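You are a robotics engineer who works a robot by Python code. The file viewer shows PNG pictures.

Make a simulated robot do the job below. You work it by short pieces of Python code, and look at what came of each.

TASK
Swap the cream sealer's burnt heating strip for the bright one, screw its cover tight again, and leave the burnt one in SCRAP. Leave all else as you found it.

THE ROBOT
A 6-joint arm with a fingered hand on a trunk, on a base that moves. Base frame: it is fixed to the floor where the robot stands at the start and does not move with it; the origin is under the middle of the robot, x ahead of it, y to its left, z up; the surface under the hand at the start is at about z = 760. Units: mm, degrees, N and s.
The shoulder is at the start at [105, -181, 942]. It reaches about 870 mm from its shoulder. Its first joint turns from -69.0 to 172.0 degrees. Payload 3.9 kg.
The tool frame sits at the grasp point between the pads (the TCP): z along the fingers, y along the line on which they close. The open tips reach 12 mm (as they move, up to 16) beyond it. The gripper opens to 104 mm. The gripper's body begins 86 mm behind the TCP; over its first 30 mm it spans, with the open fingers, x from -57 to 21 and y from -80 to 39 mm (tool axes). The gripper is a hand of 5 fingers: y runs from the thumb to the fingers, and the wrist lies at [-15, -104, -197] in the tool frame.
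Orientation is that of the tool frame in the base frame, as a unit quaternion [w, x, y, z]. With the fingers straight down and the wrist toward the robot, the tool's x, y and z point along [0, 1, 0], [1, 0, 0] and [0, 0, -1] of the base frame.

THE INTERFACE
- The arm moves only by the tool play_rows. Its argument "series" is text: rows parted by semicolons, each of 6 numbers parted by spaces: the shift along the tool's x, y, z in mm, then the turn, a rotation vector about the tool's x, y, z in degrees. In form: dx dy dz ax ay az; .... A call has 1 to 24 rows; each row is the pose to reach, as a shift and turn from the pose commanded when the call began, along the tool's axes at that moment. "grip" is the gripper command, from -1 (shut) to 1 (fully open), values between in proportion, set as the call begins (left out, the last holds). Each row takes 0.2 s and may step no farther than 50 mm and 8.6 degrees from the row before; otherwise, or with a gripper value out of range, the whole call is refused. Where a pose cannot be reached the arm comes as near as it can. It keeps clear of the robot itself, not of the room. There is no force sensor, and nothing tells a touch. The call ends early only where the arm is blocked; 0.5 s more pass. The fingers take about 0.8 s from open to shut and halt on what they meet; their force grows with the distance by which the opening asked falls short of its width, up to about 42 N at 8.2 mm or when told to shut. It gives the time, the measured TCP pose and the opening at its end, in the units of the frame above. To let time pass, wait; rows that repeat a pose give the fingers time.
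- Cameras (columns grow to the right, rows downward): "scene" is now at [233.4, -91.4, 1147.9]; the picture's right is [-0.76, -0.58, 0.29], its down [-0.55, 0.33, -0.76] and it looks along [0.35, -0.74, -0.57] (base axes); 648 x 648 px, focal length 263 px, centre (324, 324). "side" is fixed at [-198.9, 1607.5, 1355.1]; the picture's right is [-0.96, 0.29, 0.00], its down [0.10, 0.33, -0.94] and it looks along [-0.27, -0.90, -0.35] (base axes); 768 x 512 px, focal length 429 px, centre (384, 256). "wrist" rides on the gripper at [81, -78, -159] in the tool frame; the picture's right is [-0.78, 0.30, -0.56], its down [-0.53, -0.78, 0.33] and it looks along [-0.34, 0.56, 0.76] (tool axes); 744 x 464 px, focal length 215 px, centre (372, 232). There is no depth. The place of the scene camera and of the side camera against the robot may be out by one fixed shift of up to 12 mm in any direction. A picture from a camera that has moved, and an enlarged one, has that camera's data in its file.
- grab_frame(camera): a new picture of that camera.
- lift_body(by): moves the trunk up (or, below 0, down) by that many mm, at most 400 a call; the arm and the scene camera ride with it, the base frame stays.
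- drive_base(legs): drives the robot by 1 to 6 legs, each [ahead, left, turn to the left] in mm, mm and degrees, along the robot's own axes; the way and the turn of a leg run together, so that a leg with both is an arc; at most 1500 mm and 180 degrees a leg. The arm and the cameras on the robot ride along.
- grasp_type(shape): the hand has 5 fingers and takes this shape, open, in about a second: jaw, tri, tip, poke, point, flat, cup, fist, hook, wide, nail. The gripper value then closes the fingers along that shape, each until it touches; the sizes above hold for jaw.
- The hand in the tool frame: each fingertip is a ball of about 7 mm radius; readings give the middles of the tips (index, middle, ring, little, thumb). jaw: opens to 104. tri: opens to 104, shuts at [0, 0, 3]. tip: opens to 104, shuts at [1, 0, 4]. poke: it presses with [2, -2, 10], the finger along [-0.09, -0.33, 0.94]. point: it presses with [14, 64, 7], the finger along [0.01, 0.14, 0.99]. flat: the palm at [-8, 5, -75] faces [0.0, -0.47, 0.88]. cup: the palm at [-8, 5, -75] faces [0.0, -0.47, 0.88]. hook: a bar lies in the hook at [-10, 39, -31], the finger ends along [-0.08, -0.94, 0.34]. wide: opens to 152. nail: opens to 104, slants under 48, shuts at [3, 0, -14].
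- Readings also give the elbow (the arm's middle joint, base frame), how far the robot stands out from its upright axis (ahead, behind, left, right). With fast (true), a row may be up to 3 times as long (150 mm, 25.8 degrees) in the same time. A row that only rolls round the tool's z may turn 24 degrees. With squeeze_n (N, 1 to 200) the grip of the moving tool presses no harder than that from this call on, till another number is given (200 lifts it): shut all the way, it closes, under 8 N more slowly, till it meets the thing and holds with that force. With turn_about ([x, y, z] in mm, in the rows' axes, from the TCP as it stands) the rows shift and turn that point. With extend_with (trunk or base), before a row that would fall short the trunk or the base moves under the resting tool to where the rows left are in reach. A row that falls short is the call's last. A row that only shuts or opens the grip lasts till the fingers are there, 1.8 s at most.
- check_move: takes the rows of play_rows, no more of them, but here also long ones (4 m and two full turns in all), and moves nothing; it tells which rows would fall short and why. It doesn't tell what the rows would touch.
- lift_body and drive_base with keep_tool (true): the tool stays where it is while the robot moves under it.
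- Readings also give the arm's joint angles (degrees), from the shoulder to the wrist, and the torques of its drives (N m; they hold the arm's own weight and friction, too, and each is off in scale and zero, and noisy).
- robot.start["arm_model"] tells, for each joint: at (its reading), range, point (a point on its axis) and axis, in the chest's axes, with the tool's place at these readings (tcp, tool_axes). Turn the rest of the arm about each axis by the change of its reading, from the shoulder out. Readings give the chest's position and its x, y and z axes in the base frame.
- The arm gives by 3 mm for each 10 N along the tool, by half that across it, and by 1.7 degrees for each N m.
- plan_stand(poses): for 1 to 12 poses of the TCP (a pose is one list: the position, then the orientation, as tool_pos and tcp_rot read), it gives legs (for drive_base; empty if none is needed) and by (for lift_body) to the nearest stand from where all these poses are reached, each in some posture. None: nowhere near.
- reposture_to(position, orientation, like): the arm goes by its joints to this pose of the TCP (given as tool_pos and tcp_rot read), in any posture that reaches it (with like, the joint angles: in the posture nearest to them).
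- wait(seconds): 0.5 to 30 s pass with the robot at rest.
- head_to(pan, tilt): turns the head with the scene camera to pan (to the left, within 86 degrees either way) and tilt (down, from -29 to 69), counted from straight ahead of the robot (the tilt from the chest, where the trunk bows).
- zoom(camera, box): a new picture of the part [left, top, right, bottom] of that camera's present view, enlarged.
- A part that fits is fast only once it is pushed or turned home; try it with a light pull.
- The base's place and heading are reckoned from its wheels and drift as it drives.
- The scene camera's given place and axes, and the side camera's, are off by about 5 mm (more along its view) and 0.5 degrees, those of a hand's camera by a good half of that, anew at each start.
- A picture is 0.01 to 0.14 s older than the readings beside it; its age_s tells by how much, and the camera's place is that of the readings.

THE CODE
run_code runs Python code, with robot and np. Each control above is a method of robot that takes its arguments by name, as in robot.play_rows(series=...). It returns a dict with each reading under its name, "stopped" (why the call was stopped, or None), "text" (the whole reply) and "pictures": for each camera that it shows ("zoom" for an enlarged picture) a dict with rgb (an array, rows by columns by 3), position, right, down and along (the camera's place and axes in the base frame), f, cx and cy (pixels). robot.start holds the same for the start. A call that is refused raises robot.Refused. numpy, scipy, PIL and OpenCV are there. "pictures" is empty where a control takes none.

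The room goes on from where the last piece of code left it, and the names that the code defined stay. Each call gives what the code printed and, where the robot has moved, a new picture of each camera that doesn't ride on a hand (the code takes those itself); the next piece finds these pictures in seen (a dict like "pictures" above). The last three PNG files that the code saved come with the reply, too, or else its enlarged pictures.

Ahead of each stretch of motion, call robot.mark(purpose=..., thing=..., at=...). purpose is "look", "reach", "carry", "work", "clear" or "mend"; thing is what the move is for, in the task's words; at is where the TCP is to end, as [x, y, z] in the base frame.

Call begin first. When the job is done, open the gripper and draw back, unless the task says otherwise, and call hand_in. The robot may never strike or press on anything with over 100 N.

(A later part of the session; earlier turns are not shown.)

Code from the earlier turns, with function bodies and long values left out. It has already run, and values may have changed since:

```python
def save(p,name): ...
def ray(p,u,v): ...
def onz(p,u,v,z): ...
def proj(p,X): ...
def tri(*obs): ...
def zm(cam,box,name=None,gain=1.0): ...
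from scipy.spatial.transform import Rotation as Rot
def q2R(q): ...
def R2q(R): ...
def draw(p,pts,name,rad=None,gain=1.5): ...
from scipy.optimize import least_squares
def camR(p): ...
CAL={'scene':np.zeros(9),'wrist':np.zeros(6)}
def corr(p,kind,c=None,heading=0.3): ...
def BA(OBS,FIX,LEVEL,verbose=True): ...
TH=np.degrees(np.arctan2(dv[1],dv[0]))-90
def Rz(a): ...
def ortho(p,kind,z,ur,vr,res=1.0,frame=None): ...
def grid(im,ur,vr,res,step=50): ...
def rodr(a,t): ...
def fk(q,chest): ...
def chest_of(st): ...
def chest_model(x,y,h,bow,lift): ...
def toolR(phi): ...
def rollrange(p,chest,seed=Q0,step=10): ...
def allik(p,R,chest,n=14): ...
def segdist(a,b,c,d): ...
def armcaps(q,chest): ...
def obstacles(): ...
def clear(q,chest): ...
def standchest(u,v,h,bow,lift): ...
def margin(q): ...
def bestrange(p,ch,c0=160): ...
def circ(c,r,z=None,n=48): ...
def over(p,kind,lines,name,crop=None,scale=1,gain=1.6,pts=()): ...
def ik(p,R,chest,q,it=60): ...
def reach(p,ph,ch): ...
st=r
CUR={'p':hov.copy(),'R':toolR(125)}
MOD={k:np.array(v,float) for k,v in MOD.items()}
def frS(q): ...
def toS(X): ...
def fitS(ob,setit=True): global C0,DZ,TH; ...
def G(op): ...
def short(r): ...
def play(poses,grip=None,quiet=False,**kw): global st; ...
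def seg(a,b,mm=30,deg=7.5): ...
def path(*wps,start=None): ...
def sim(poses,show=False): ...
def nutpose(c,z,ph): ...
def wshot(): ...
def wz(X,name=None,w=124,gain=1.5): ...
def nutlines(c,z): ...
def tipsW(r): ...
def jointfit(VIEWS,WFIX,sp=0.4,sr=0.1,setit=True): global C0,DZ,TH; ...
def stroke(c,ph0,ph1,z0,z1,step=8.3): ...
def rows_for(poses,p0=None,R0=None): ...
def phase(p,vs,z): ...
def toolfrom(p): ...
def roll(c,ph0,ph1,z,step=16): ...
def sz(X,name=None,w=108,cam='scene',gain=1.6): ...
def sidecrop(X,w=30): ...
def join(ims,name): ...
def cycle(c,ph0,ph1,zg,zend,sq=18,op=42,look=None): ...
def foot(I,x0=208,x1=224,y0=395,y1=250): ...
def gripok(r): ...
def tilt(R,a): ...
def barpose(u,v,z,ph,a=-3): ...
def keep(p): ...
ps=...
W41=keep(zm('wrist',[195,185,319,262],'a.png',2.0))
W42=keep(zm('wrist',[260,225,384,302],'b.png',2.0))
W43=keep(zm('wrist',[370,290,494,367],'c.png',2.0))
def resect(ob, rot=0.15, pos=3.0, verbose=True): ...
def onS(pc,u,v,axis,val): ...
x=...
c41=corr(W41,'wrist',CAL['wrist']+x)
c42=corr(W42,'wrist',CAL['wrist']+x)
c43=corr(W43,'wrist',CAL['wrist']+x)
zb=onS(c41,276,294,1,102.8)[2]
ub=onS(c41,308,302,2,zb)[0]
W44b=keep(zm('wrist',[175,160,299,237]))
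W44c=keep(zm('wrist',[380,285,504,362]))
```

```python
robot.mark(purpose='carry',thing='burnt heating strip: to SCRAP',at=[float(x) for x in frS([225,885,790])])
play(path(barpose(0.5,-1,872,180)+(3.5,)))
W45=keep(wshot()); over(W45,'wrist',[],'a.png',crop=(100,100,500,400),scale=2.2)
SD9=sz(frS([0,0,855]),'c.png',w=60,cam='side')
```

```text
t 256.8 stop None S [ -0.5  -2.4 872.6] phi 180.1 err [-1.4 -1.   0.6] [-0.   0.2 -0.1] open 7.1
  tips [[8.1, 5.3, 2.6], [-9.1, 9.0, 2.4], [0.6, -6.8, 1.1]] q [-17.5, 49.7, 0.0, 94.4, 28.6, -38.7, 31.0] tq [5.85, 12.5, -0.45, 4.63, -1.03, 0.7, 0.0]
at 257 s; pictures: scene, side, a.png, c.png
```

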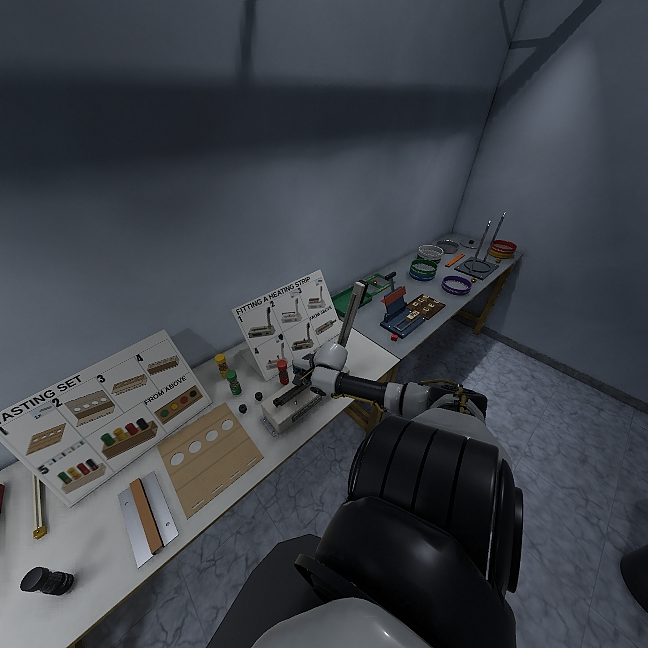

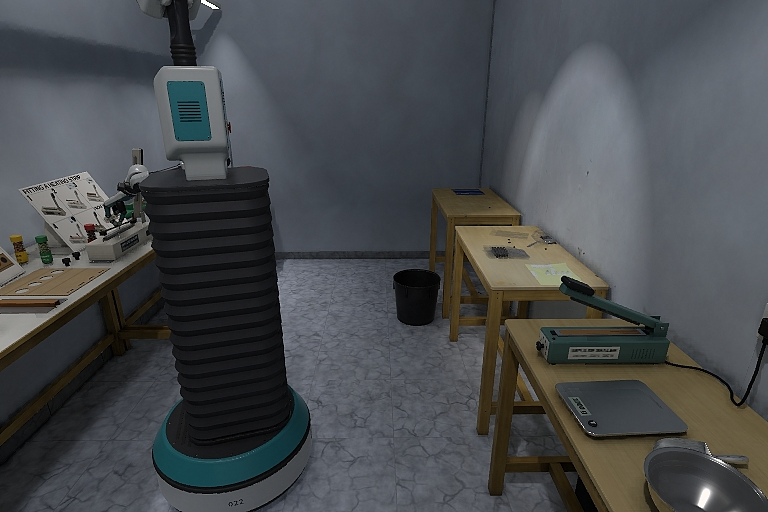

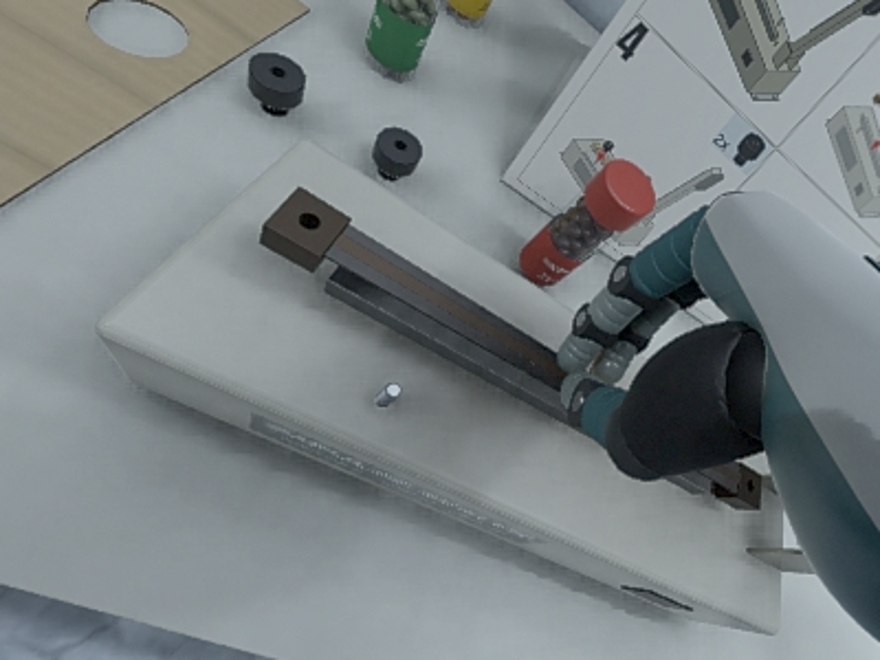

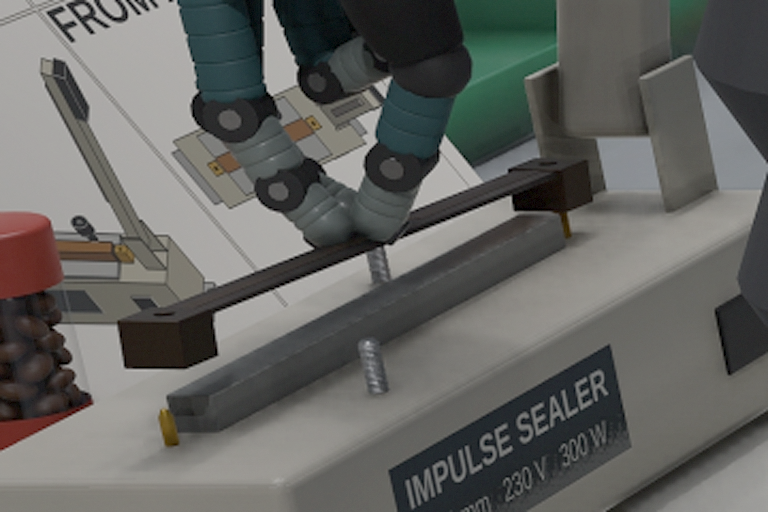

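```python
W45a=keep(zm('wrist',[325,240,409,292],'a.png',2.2))
p=sz(frS([0,0,862]),'b.png',w=30,cam='side',gain=2.0)
p=sz(frS([0,0,862]),'c.png',w=60,gain=2.0)
print(st['fingertips'])
```

```text
[[8.1, 5.3, 2.6], [-9.1, 9.0, 2.4], [-24.5, -4.6, -65.2], [-37.6, -6.2, -71.1], [0.6, -6.8, 1.1]]
at 257 s; pictures: a.png, b.png, c.png
```

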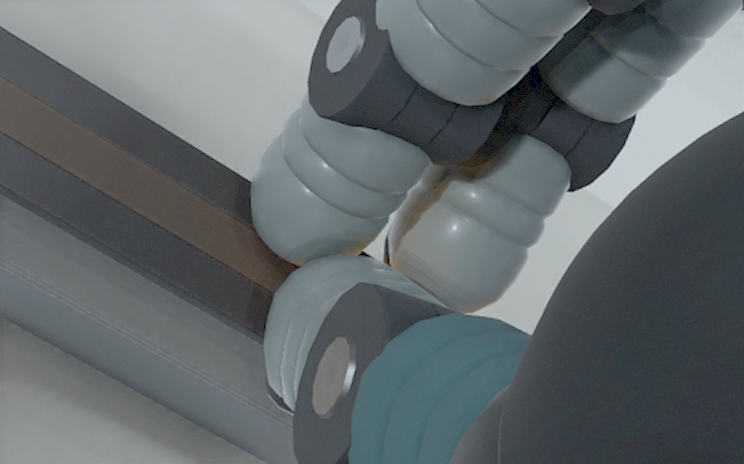

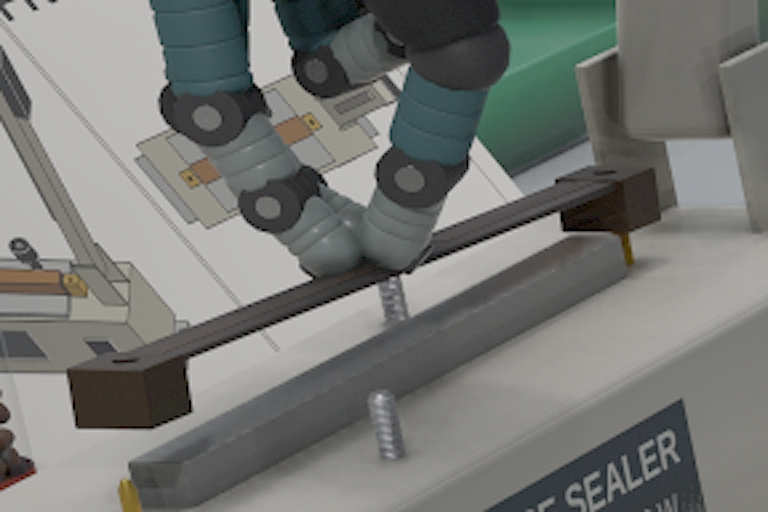

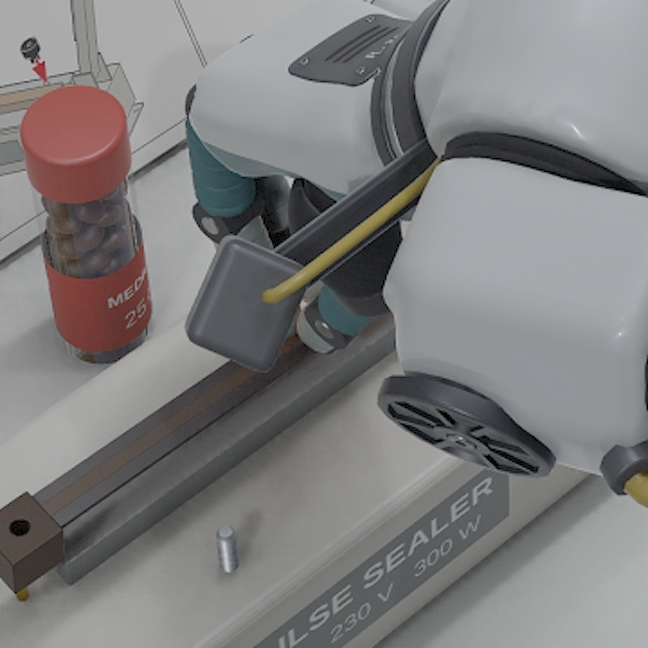

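```python
W45b=keep(zm('wrist',[175,160,299,237],'a.png',2.0)); W45c=keep(zm('wrist',[380,285,504,362],'b.png',2.0))
join([over(W44b,'wrist',[],None,gain=2.0),over(W44c,'wrist',[],None,gain=2.0)],'c.png')
```

```text
at 257 s; pictures: a.png, b.png, c.png
```

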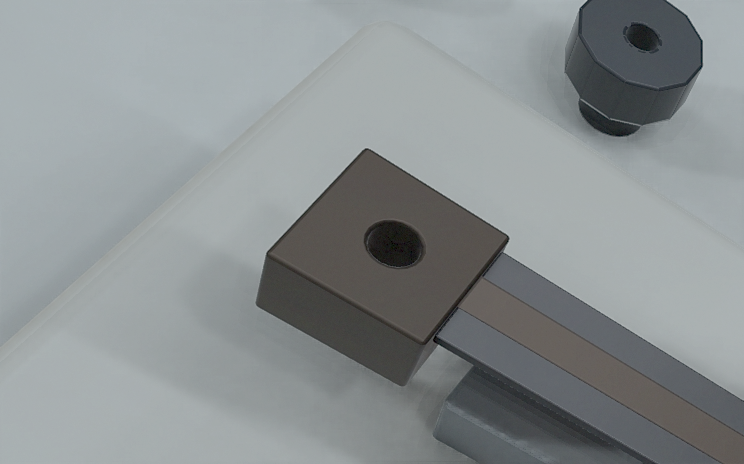

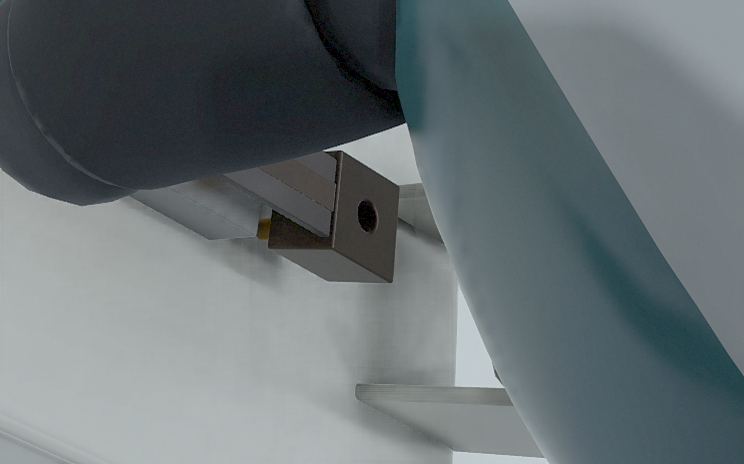

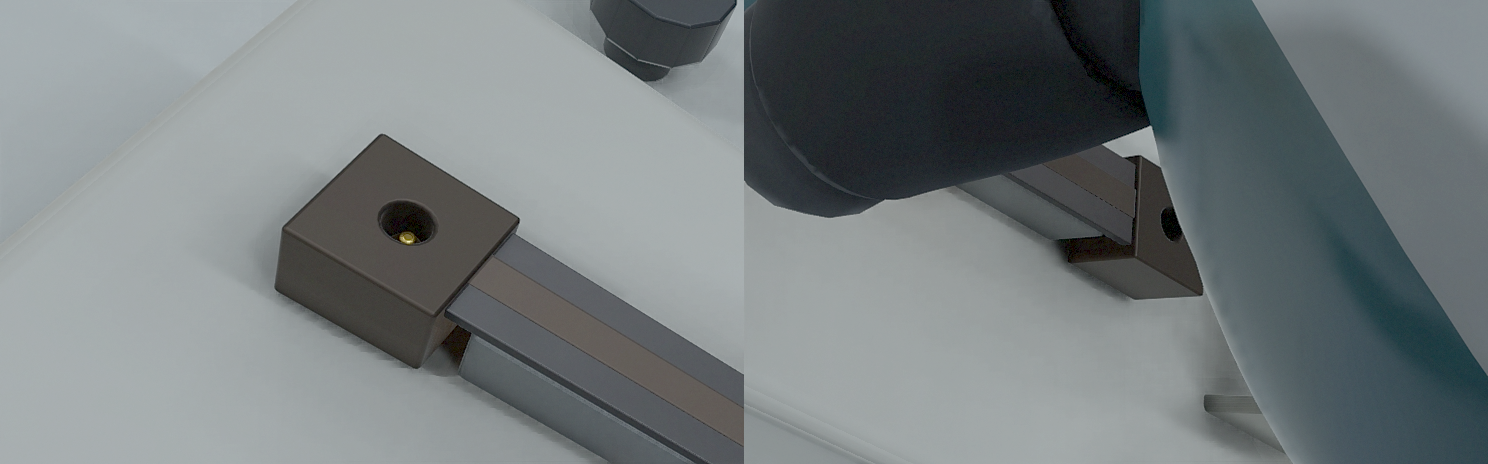

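```python
ZT0=833.0
MOD.update(studA=np.array([-33,60,849.]),studB=np.array([33,-60,849.]),bedNL=np.array([-7.5,98.9,ZT0]),bedNR=np.array([-7.5,-98.9,ZT0]),cheekNfoot=np.array([-20.3,-140.5,ZT0+0.5]))
STR={}
for e,s in (('L',1),('R',-1)):
    STR['h'+e]=np.array([0,112.*s,13.8])
    for n,(u,v) in dict(FO=(8.9,120.7),NO=(-8.9,120.7),NI=(-8.9,102.9),FI=(8.9,102.9)).items():
        STR[e+n]=np.array([u,v*s,13.8]); STR[e+n+'b']=np.array([u,v*s,0.2])
def fitobj(model,ob,x0,cams,prior=None):
    # pose (S frame: position, rotation vector in degrees) of a model from (name, picture, u, v)
    def res(x):
        R=Rot.from_rotvec(np.radians(x[3:])).as_matrix()
        r=np.concatenate([proj(cams[id(p)],frS(R@model[n]+x[:3]))-[u,v] for n,p,u,v in ob])/1.2
        return r if prior is None else np.concatenate([r,(x-x0)/prior])
    s=least_squares(res,np.array(x0,float),loss='soft_l1',f_scale=1.5); x=s.x
    R=Rot.from_rotvec(np.radians(x[3:])).as_matrix()
    print('pose',np.round(x,2).tolist(),'res px',(res(x)[:2*len(ob)]*1.2).round(1).tolist())
    return x[:3],R
x=resect([('bedNL',W45b,433,434),('cheekNfoot',W45c,356,392),('bedNR',W45c,257,237),('studA',W45,278.6,277.3)])
cams={id(p):corr(p,'wrist',CAL['wrist']+x) for p in (W45b,W45c)}
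t,R=fitobj(STR,[('hL',W45b,394,244),('LFO',W45b,366,148),('LFI',W45b,510,238),('LNI',W45b,426,344),('LNO',W45b,267,254),('LNOb',W45b,256,305),('LNIb',W45b,404,386),
 ('hR',W45c,368,216),('RNI',W45c,331,248),('RNO',W45c,393,282),('RFO',W45c,400,187),('RFI',W45c,340,151),('RNIb',W45c,268,247),('RNOb',W45c,329,281)],[0,0,851,0,0,0],cams)
print('holes',R@[0,112,0]+t,R@[0,-112,0]+t)
x=resect([('bedNL',W44b,460,377),('cheekNfoot',W44c,460,403),('blkL',W44b,407,222)])
cams={id(p):corr(p,'wrist',CAL['wrist']+x) for p in (W44b,W44c)}
t,R=fitobj(STR,[('hL',W44b,407,222),('LFO',W44b,383,133),('LFI',W44b,520,220),('LNI',W44b,436,316),('LNO',W44b,283,229),('LNOb',W44b,275,288),('LNIb',W44b,418,368),
 ('RNI',W44c,391,257),('RNO',W44c,459,294),('RFI',W44c,396,156),('RNIb',W44c,323,262),('RNOb',W44c,391,299)],[0,0,833,0,0,0],cams)
print('holes',R@[0,112,0]+t,R@[0,-112,0]+t)
```

```text
resect [-1.1, -0.01, 2.74, -0.05, 0.0, 0.04] res px [0.2, -0.2, 2.5, -1.4, -42.8, 3.2, 0.3, -0.7]
pose [-1.52, -0.2, 849.23, 3.3, -1.56, 1.39] res px [-0.3, 0.5, 1.0, -0.0, 0.9, -0.2, -1.5, 1.1, -0.8, 0.2, -0.0, -2.0, 0.9, 0.1, -1.3, -0.1, -0.6, -0.4, -0.5, 1.3, -0.8, -1.4, -0.0, -2.3, 2.1, 0.8, 2.4, 1.0]
holes [ -4.3 111.6 855.6] [   1.3 -112.   842.8]
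resect [-0.15, -0.74, 2.43, -0.0, -0.01, -0.0] res px [-1.5, -0.1, 0.1, -0.1, 1.2, 0.2]
pose [-0.34, 0.18, 832.87, -0.5, 1.41, -0.24] res px [0.0, 0.8, -0.0, 0.2, 2.2, -0.4, -0.8, 1.6, -0.9, -0.4, -0.2, -1.5, 0.8, 0.0, -2.0, -1.2, -0.7, 2.1, -2.1, -2.8, 3.2, -0.2, 3.2, 1.3]
holes [  0.1 112.2 831.9] [  -0.8 -111.8  833.9]
at 257 s; pictures: none, as the robot has not moved
```

```python
def about(pose,pivS,rvS,dS=(0,0,0)):
    Rw=Rot.from_rotvec(np.radians(Rz(TH)@np.array(rvS,float))).as_matrix(); c=frS(pivS)
    return (c+Rw@(pose[0]-c)+Rz(TH)@np.array(dS,float),Rw@pose[1])
robot.mark(purpose='mend',thing='burnt heating strip: set back and pinch deeper',at=[float(x) for x in frS([1,-1,846])])
p0=(CUR['p'].copy(),CUR['R'].copy())
p1=about(p0,[0,-112,845],[-1.0,0,-1.2]); p2=about(p0,[0,-112,845],[-2.6,0,-1.2],[0,0.3,-2]); p3=about(p0,[0,-112,845],[-3.0,0,-1.2],[0,0.3,-9.5])
play(path(p1,p2+(3,),p3+(3,)))
SD10=sz(frS([0,0,845]),'a.png',w=50,cam='side')
W46=keep(wshot()); over(W46,'wrist',[],'b.png',crop=(100,100,500,400),scale=2.2)
```

```text
t 258.5 stop None S [  2.2   0.5 856.6] phi 178.9 err [-0.7  0.1 -0. ] [-0.1  0.1  0.1] open 7.1
  tips [[8.1, 5.3, 2.6], [-8.9, 7.5, 1.9], [0.6, -6.8, 1.1]] q [-14.4, 44.2, 0.0, 92.0, 22.0, -41.1, 29.6] tq [6.54, 12.12, -0.66, 5.19, -1.22, 0.83, 0.03]
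at 258 s; pictures: scene, side, a.png, b.png
```

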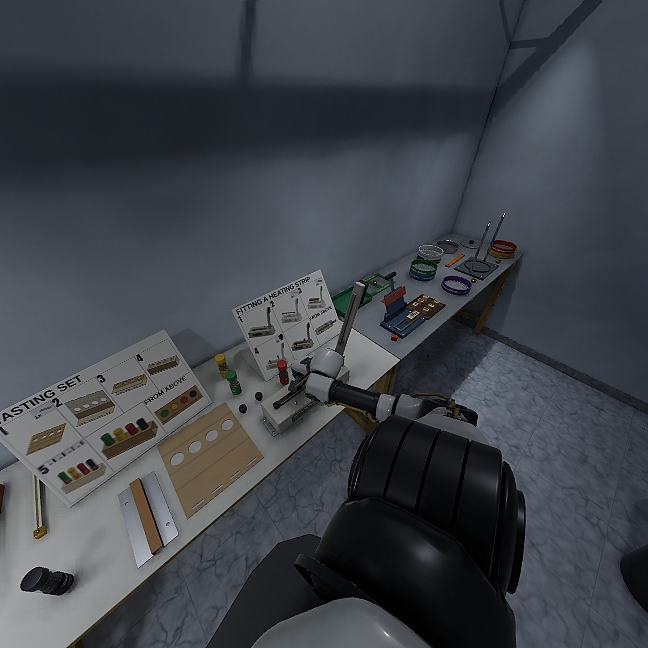

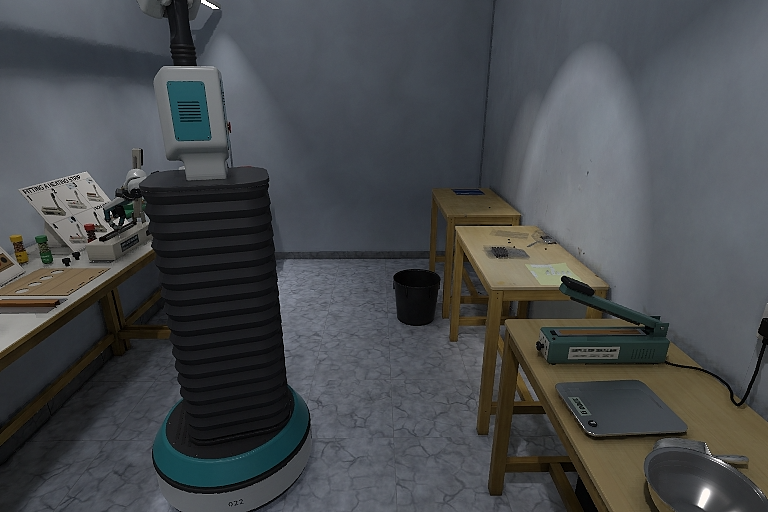

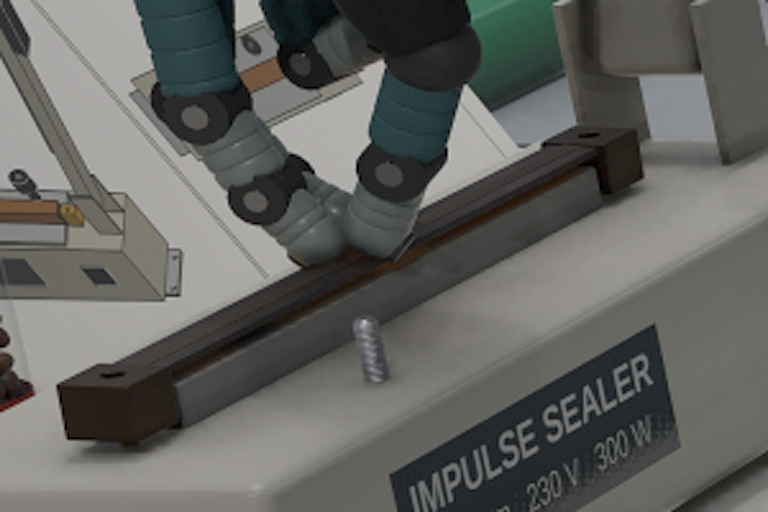

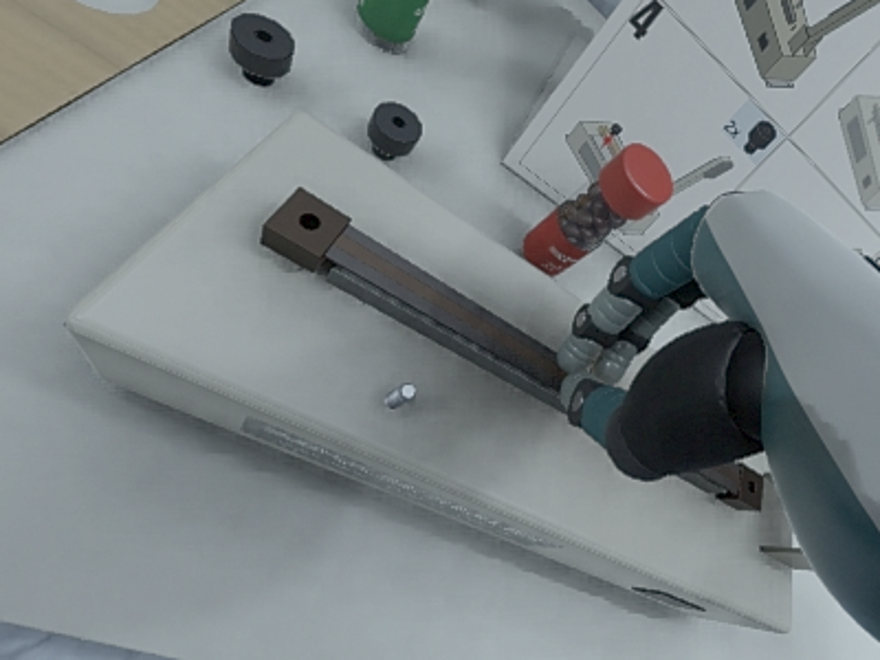

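```python
play([(CUR['p'],CUR['R'])]+path(barpose(0.5,-0.5,845.6,180)+(4,)),grip=G(30))
SD11=sz(frS([0,0,845]),'a.png',w=50,cam='side')
play([(CUR['p'],CUR['R'])],grip=G(0),squeeze_n=10)
SD12=sz(frS([0,0,845]),'b.png',w=50,cam='side')
W47=keep(zm('wrist',[310,240,434,317],'c.png',2.0))
```

```text
t 260.3 stop None S [ -0.6  -0.8 845.4] phi 180.1 err [-1.1 -0.  -0.2] [ 0.1  0.1 -0.1] open 31.8
  tips [[8.6, 22.3, 3.9], [-8.8, 21.7, 3.8], [-0.3, -22.4, 3.0]] q [-14.4, 44.8, 0.0, 89.7, 28.0, -37.8, 25.5] tq [5.73, 12.84, -0.52, 4.94, -0.97, 0.84, 0.02]
t 262.0 stop None S [ -0.   -0.1 846.3] phi 180.1 err [-0.4  0.5  0.7] [-0.   0.  -0.1] open 12.4
  tips [[7.6, 11.5, 3.5], [-8.6, 12.1, 3.9], [0.2, -11.8, 0.9]] q [-14.3, 44.8, 0.0, 89.7, 28.1, -37.8, 25.5] tq [4.37, 12.08, -0.5, 5.04, -0.95, 0.44, 0.07]
at 262 s; pictures: scene, side, a.png, b.png, c.png
```

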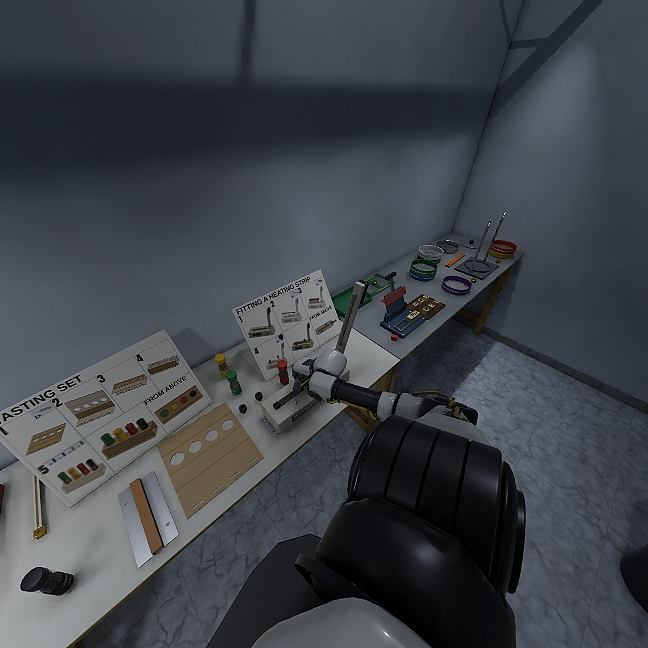

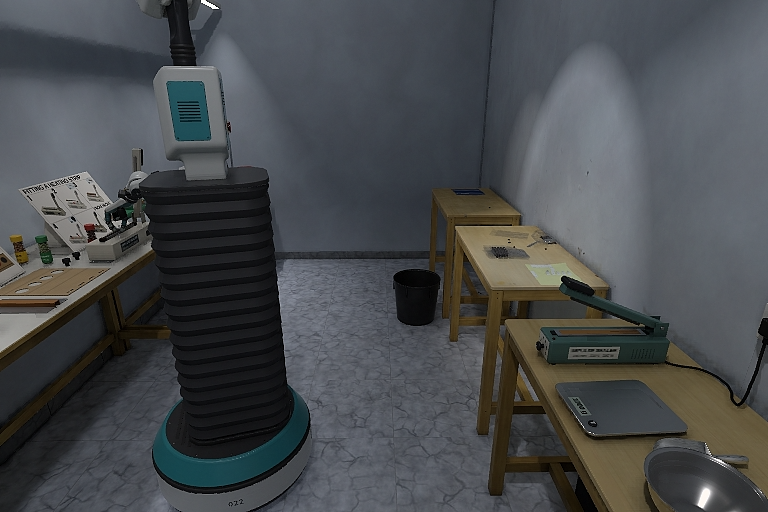

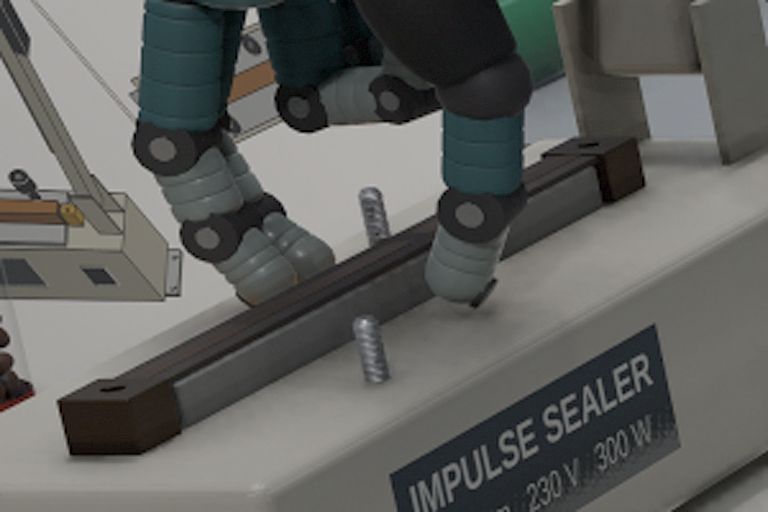

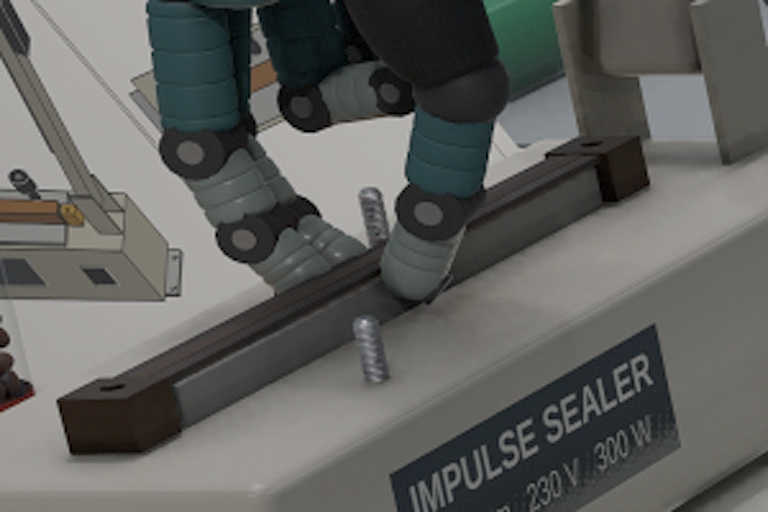

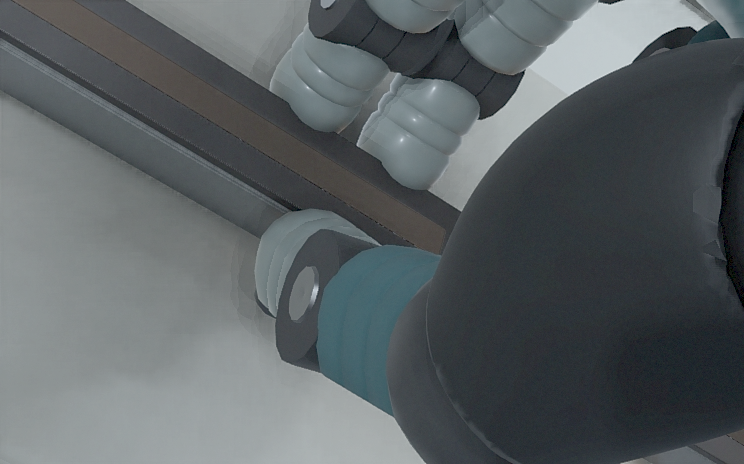

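```python
robot.mark(purpose='carry',thing='burnt heating strip: to SCRAP',at=[float(x) for x in frS([225,885,790])])
play(path(barpose(0.5,-0.3,856,180)+(2,)))
SD13=sz(frS([0,0,845]),'a.png',w=50,cam='side')
W48=keep(zm('wrist',[310,240,434,317],'c.png',2.0))
```

```text
t 263.8 stop None S [ -1.2  -0.4 856.4] phi 179.9 err [-1.7  0.4  0.4] [ 0.1 -0.   0.1] open 7.5
  tips [[7.3, 6.4, 3.2], [-8.5, 5.6, 1.1], [1.5, -3.5, 0.6]] q [-15.4, 46.4, 0.0, 91.6, 28.1, -38.4, 27.5] tq [6.09, 12.38, -0.58, 5.4, -1.0, 0.91, 0.05]
at 264 s; pictures: scene, side, a.png, c.png
```

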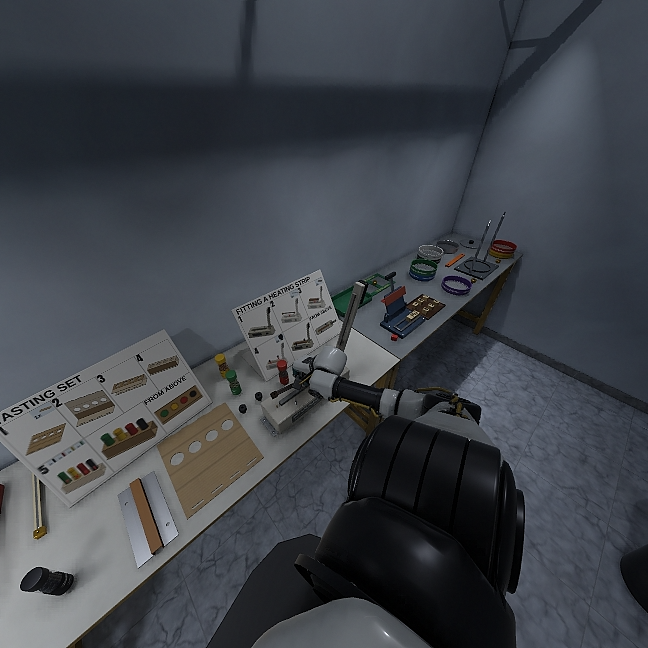

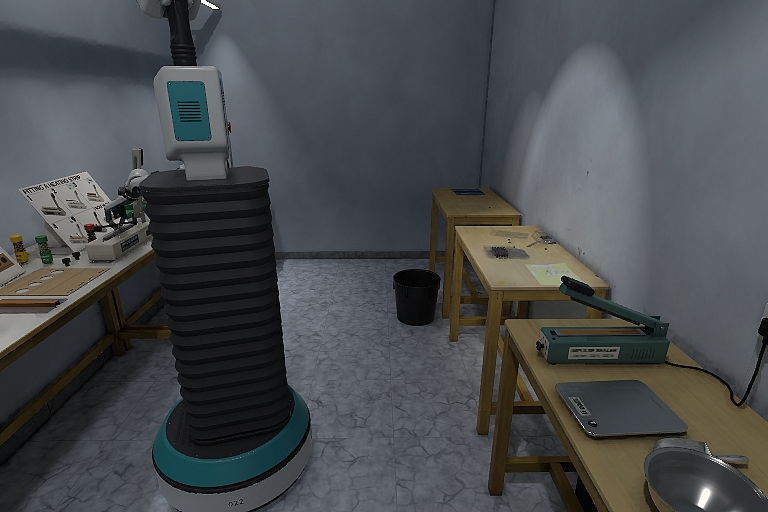

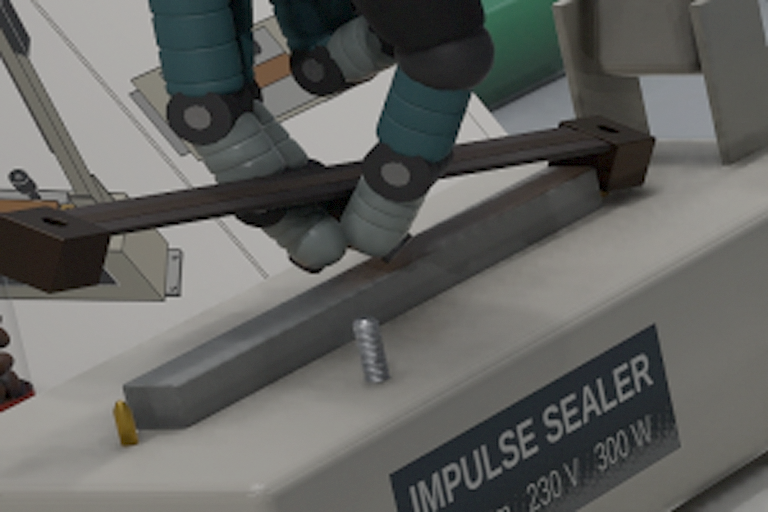

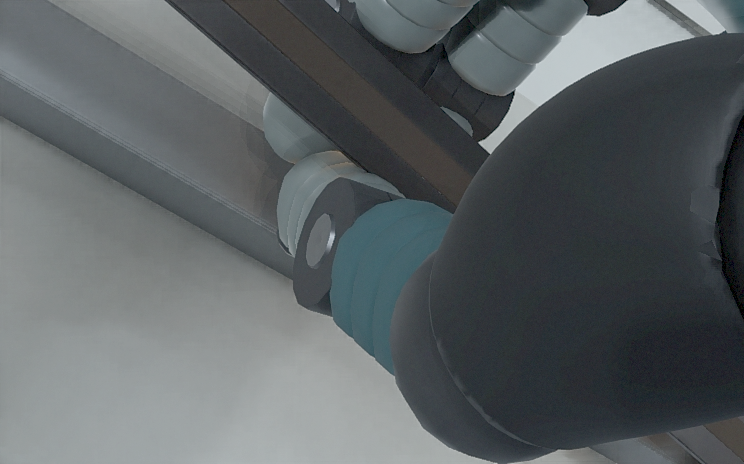

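```python
robot.mark(purpose='mend',thing='burnt heating strip: lower it back on its bed',at=[float(x) for x in frS([0.5,-0.5,848])])
play([barpose(0.5,-0.3,855.5,180)]*2,grip=G(10),squeeze_n=5)
SD14=sz(frS([0,0,845]),'a.png',w=50,cam='side')
W49=keep(wshot()); over(W49,'wrist',[],'b.png',crop=(100,100,500,400),scale=2.2)
```

```text
t 264.4 stop None S [ -0.8  -0.1 856.6] phi 179.9 err [-1.2  0.6  1.1] [ 0.1 -0.   0.1] open 10.9
  tips [[8.4, 8.8, 2.9], [-7.7, 6.4, 0.8], [0.3, -6.2, 0.1]] q [-15.4, 46.4, 0.0, 91.6, 28.1, -38.4, 27.5] tq [5.85, 12.14, -0.88, 5.06, -1.04, 0.78, 0.03]
at 265 s; pictures: scene, side, a.png, b.png
```

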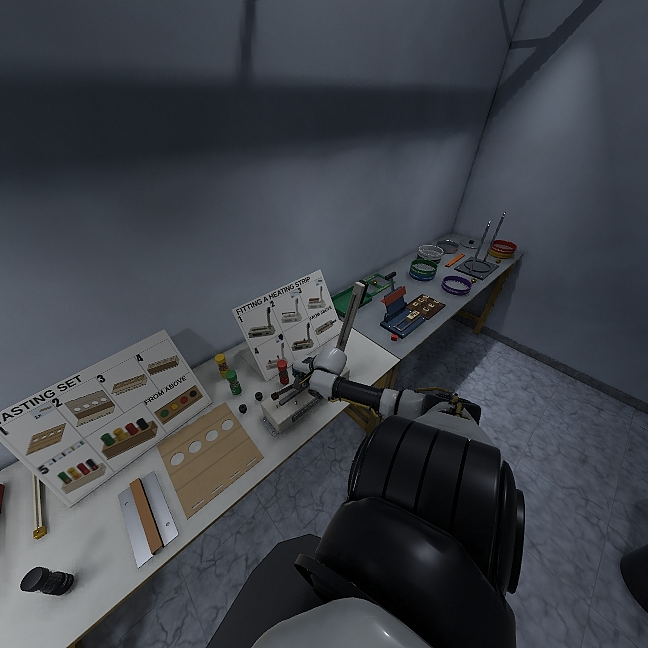

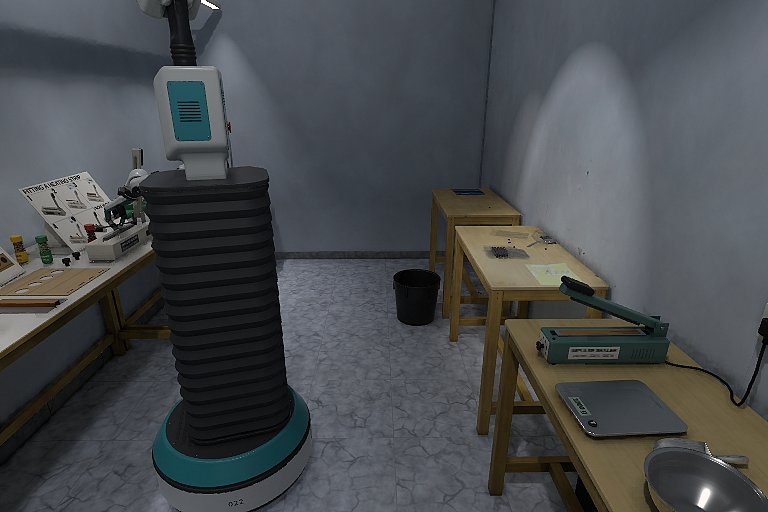

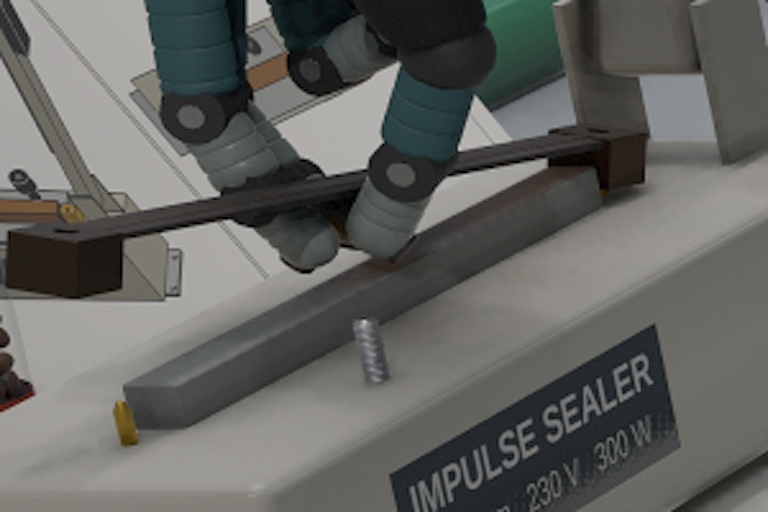

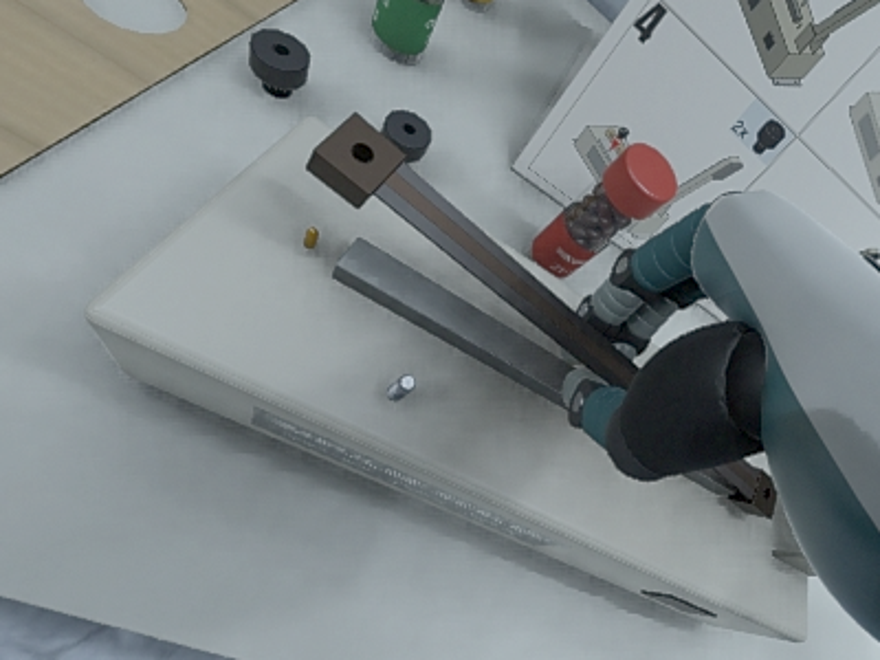

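```python
W49a=keep(zm('wrist',[205,175,329,252])); W49b=keep(zm('wrist',[220,230,344,307])); W49c=keep(zm('wrist',[380,290,504,367]))
play([barpose(0,-0.3,855,180)]*2,grip=G(16))
SD14=sz(frS([0,0,845]),'a.png',w=50,cam='side')
W50=keep(wshot()); over(W50,'wrist',[],'b.png',crop=(100,100,500,400),scale=2.2)
```

```text
t 265.4 stop None S [ -1.4  -0.4 855.9] phi 180.1 err [-1.4  0.3  0.9] [ 0.1 -0.  -0.1] open 14.9
  tips [[8.1, 11.0, 3.0], [-8.4, 8.7, 1.2], [0.5, -8.9, 0.5]] q [-15.5, 46.4, 0.0, 91.5, 28.1, -38.3, 27.4] tq [5.48, 12.32, -0.53, 4.9, -1.06, 0.74, 0.05]
at 265 s; pictures: scene, side, a.png, b.png
```

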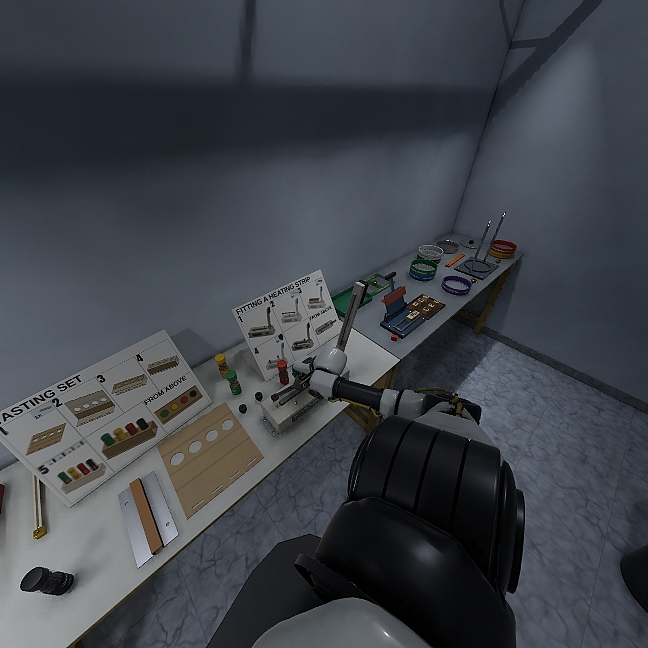

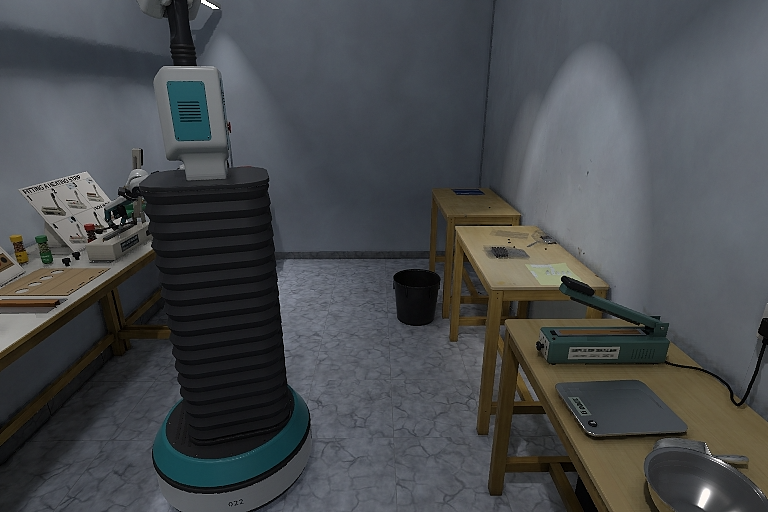

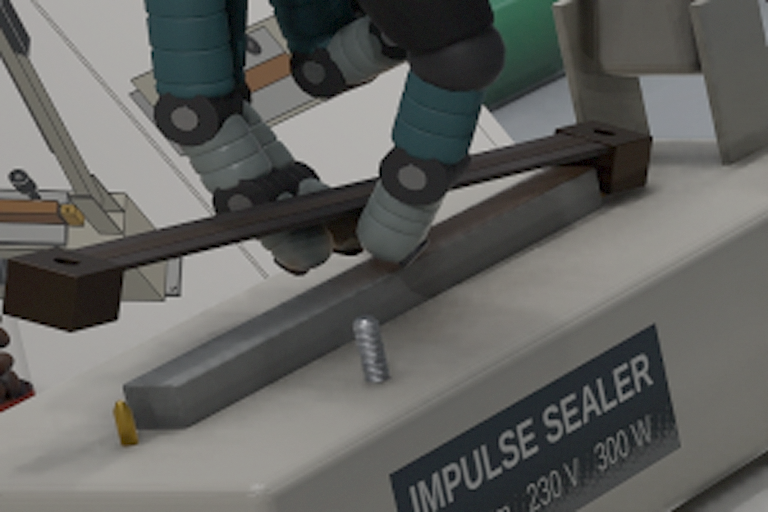

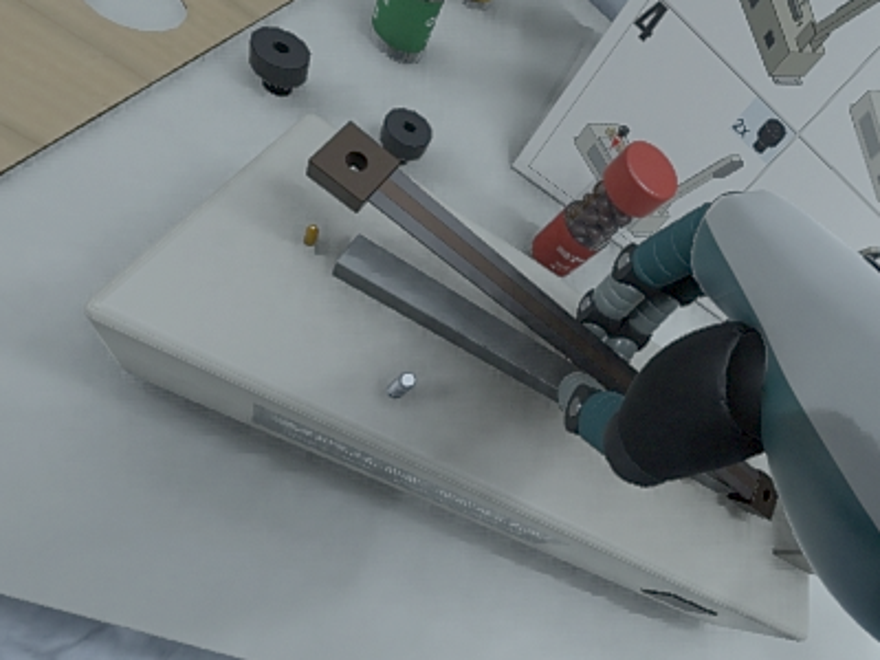

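```python
p0=barpose(-3,-0.3,855.5,180)
p1=about(p0,[13,0,852],[0,-16,0]); print(toS(p1[0]),Rz(-TH)@p1[1][:,2])
ps=path(p1+(30,3.0)); sim(ps)
play(ps,grip=G(18),squeeze_n=14)
SD14=sz(frS([0,0,845]),'a.png',w=50,cam='side')
W50=keep(wshot()); over(W50,'wrist',[],'b.png',crop=(100,100,500,400),scale=2.2)
```

```text
[ -3.3  -0.3 851. ] [ 0.3 -0.  -0.9]
clear (np.float64(92.88229735654502), 'hand', 'lever') margin 45 end q [-21.3  41.3   0.   84.3  -4.2 -13.3  53. ]
t 267.1 stop None S [ -4.7   0.1 850.5] phi 179.9 err [-1.2  0.7 -0.4] [0.  0.1 0.1] open 16.8
  tips [[8.6, 11.9, 2.9], [-8.2, 10.3, 0.6], [-0.9, -10.2, 0.9]] q [-22.5, 41.9, 0.0, 84.6, -8.6, -12.8, 58.1] tq [4.13, 11.07, -0.56, 5.04, -0.74, 0.68, 0.11]
at 268 s; pictures: scene, side, a.png, b.png
```

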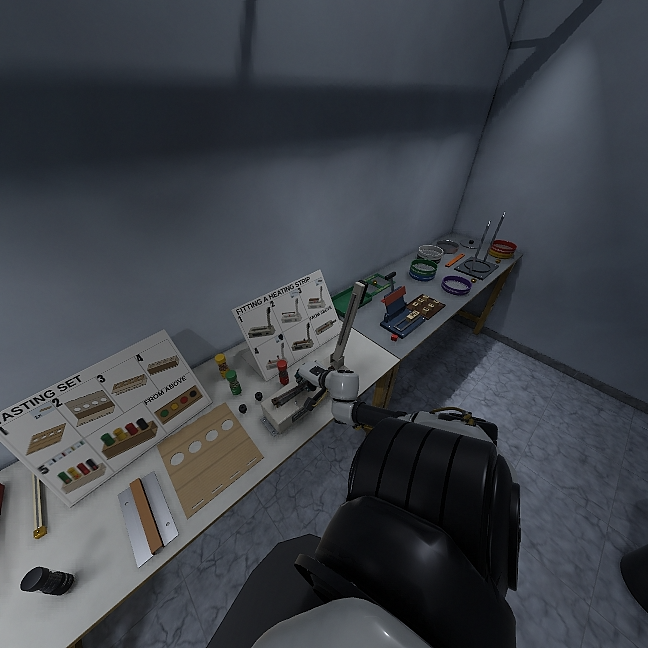

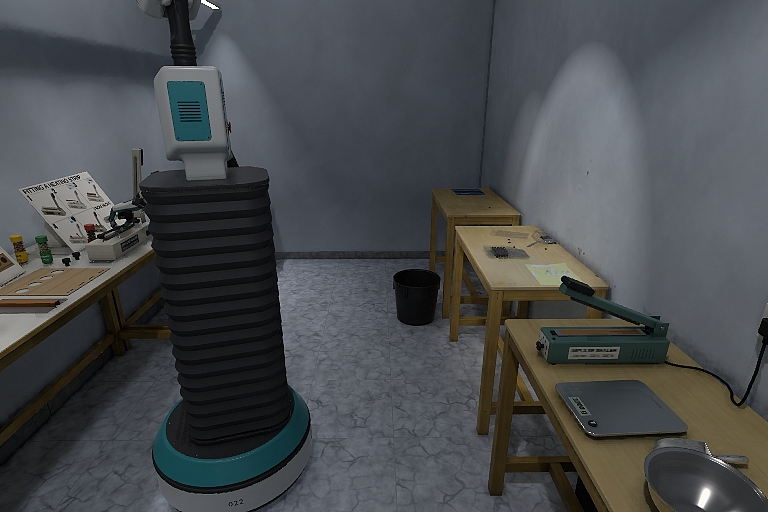

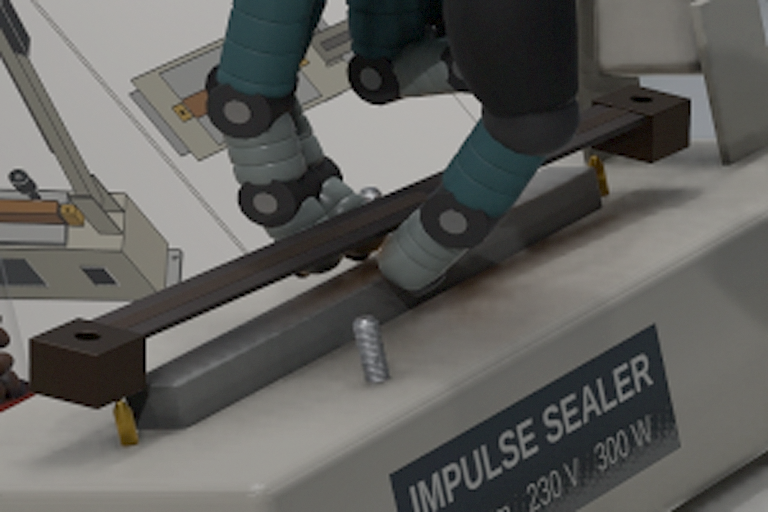

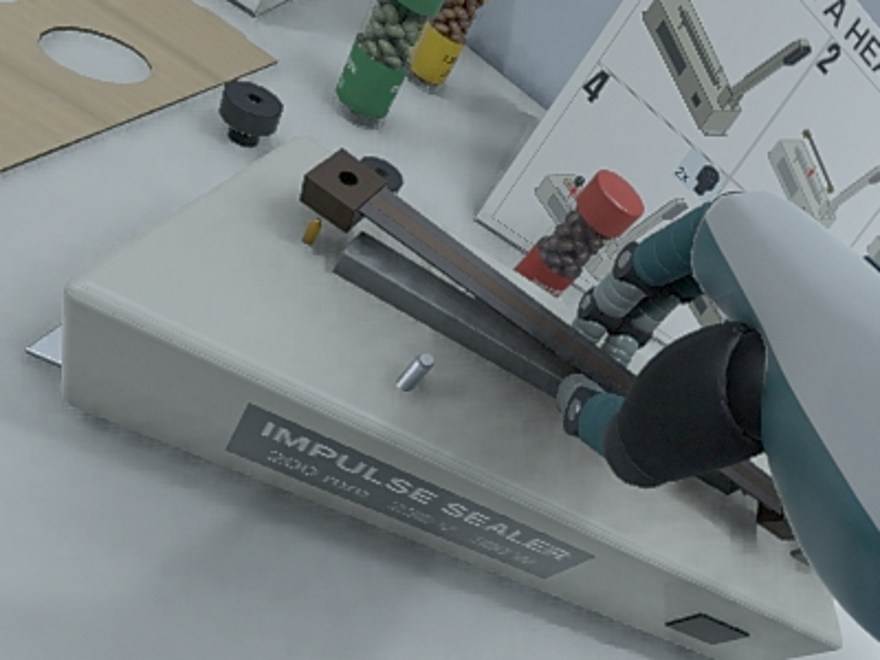

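```python
W50a=keep(zm('wrist',[205,160,329,237],'a.png',2.0)); W50b=keep(zm('wrist',[390,290,514,367],'b.png',2.0)); W50c=keep(zm('wrist',[230,225,354,302]))
p=sz(frS([0,0,850]),'c.png',w=100)
```

```text
at 268 s; pictures: a.png, b.png, c.png
```

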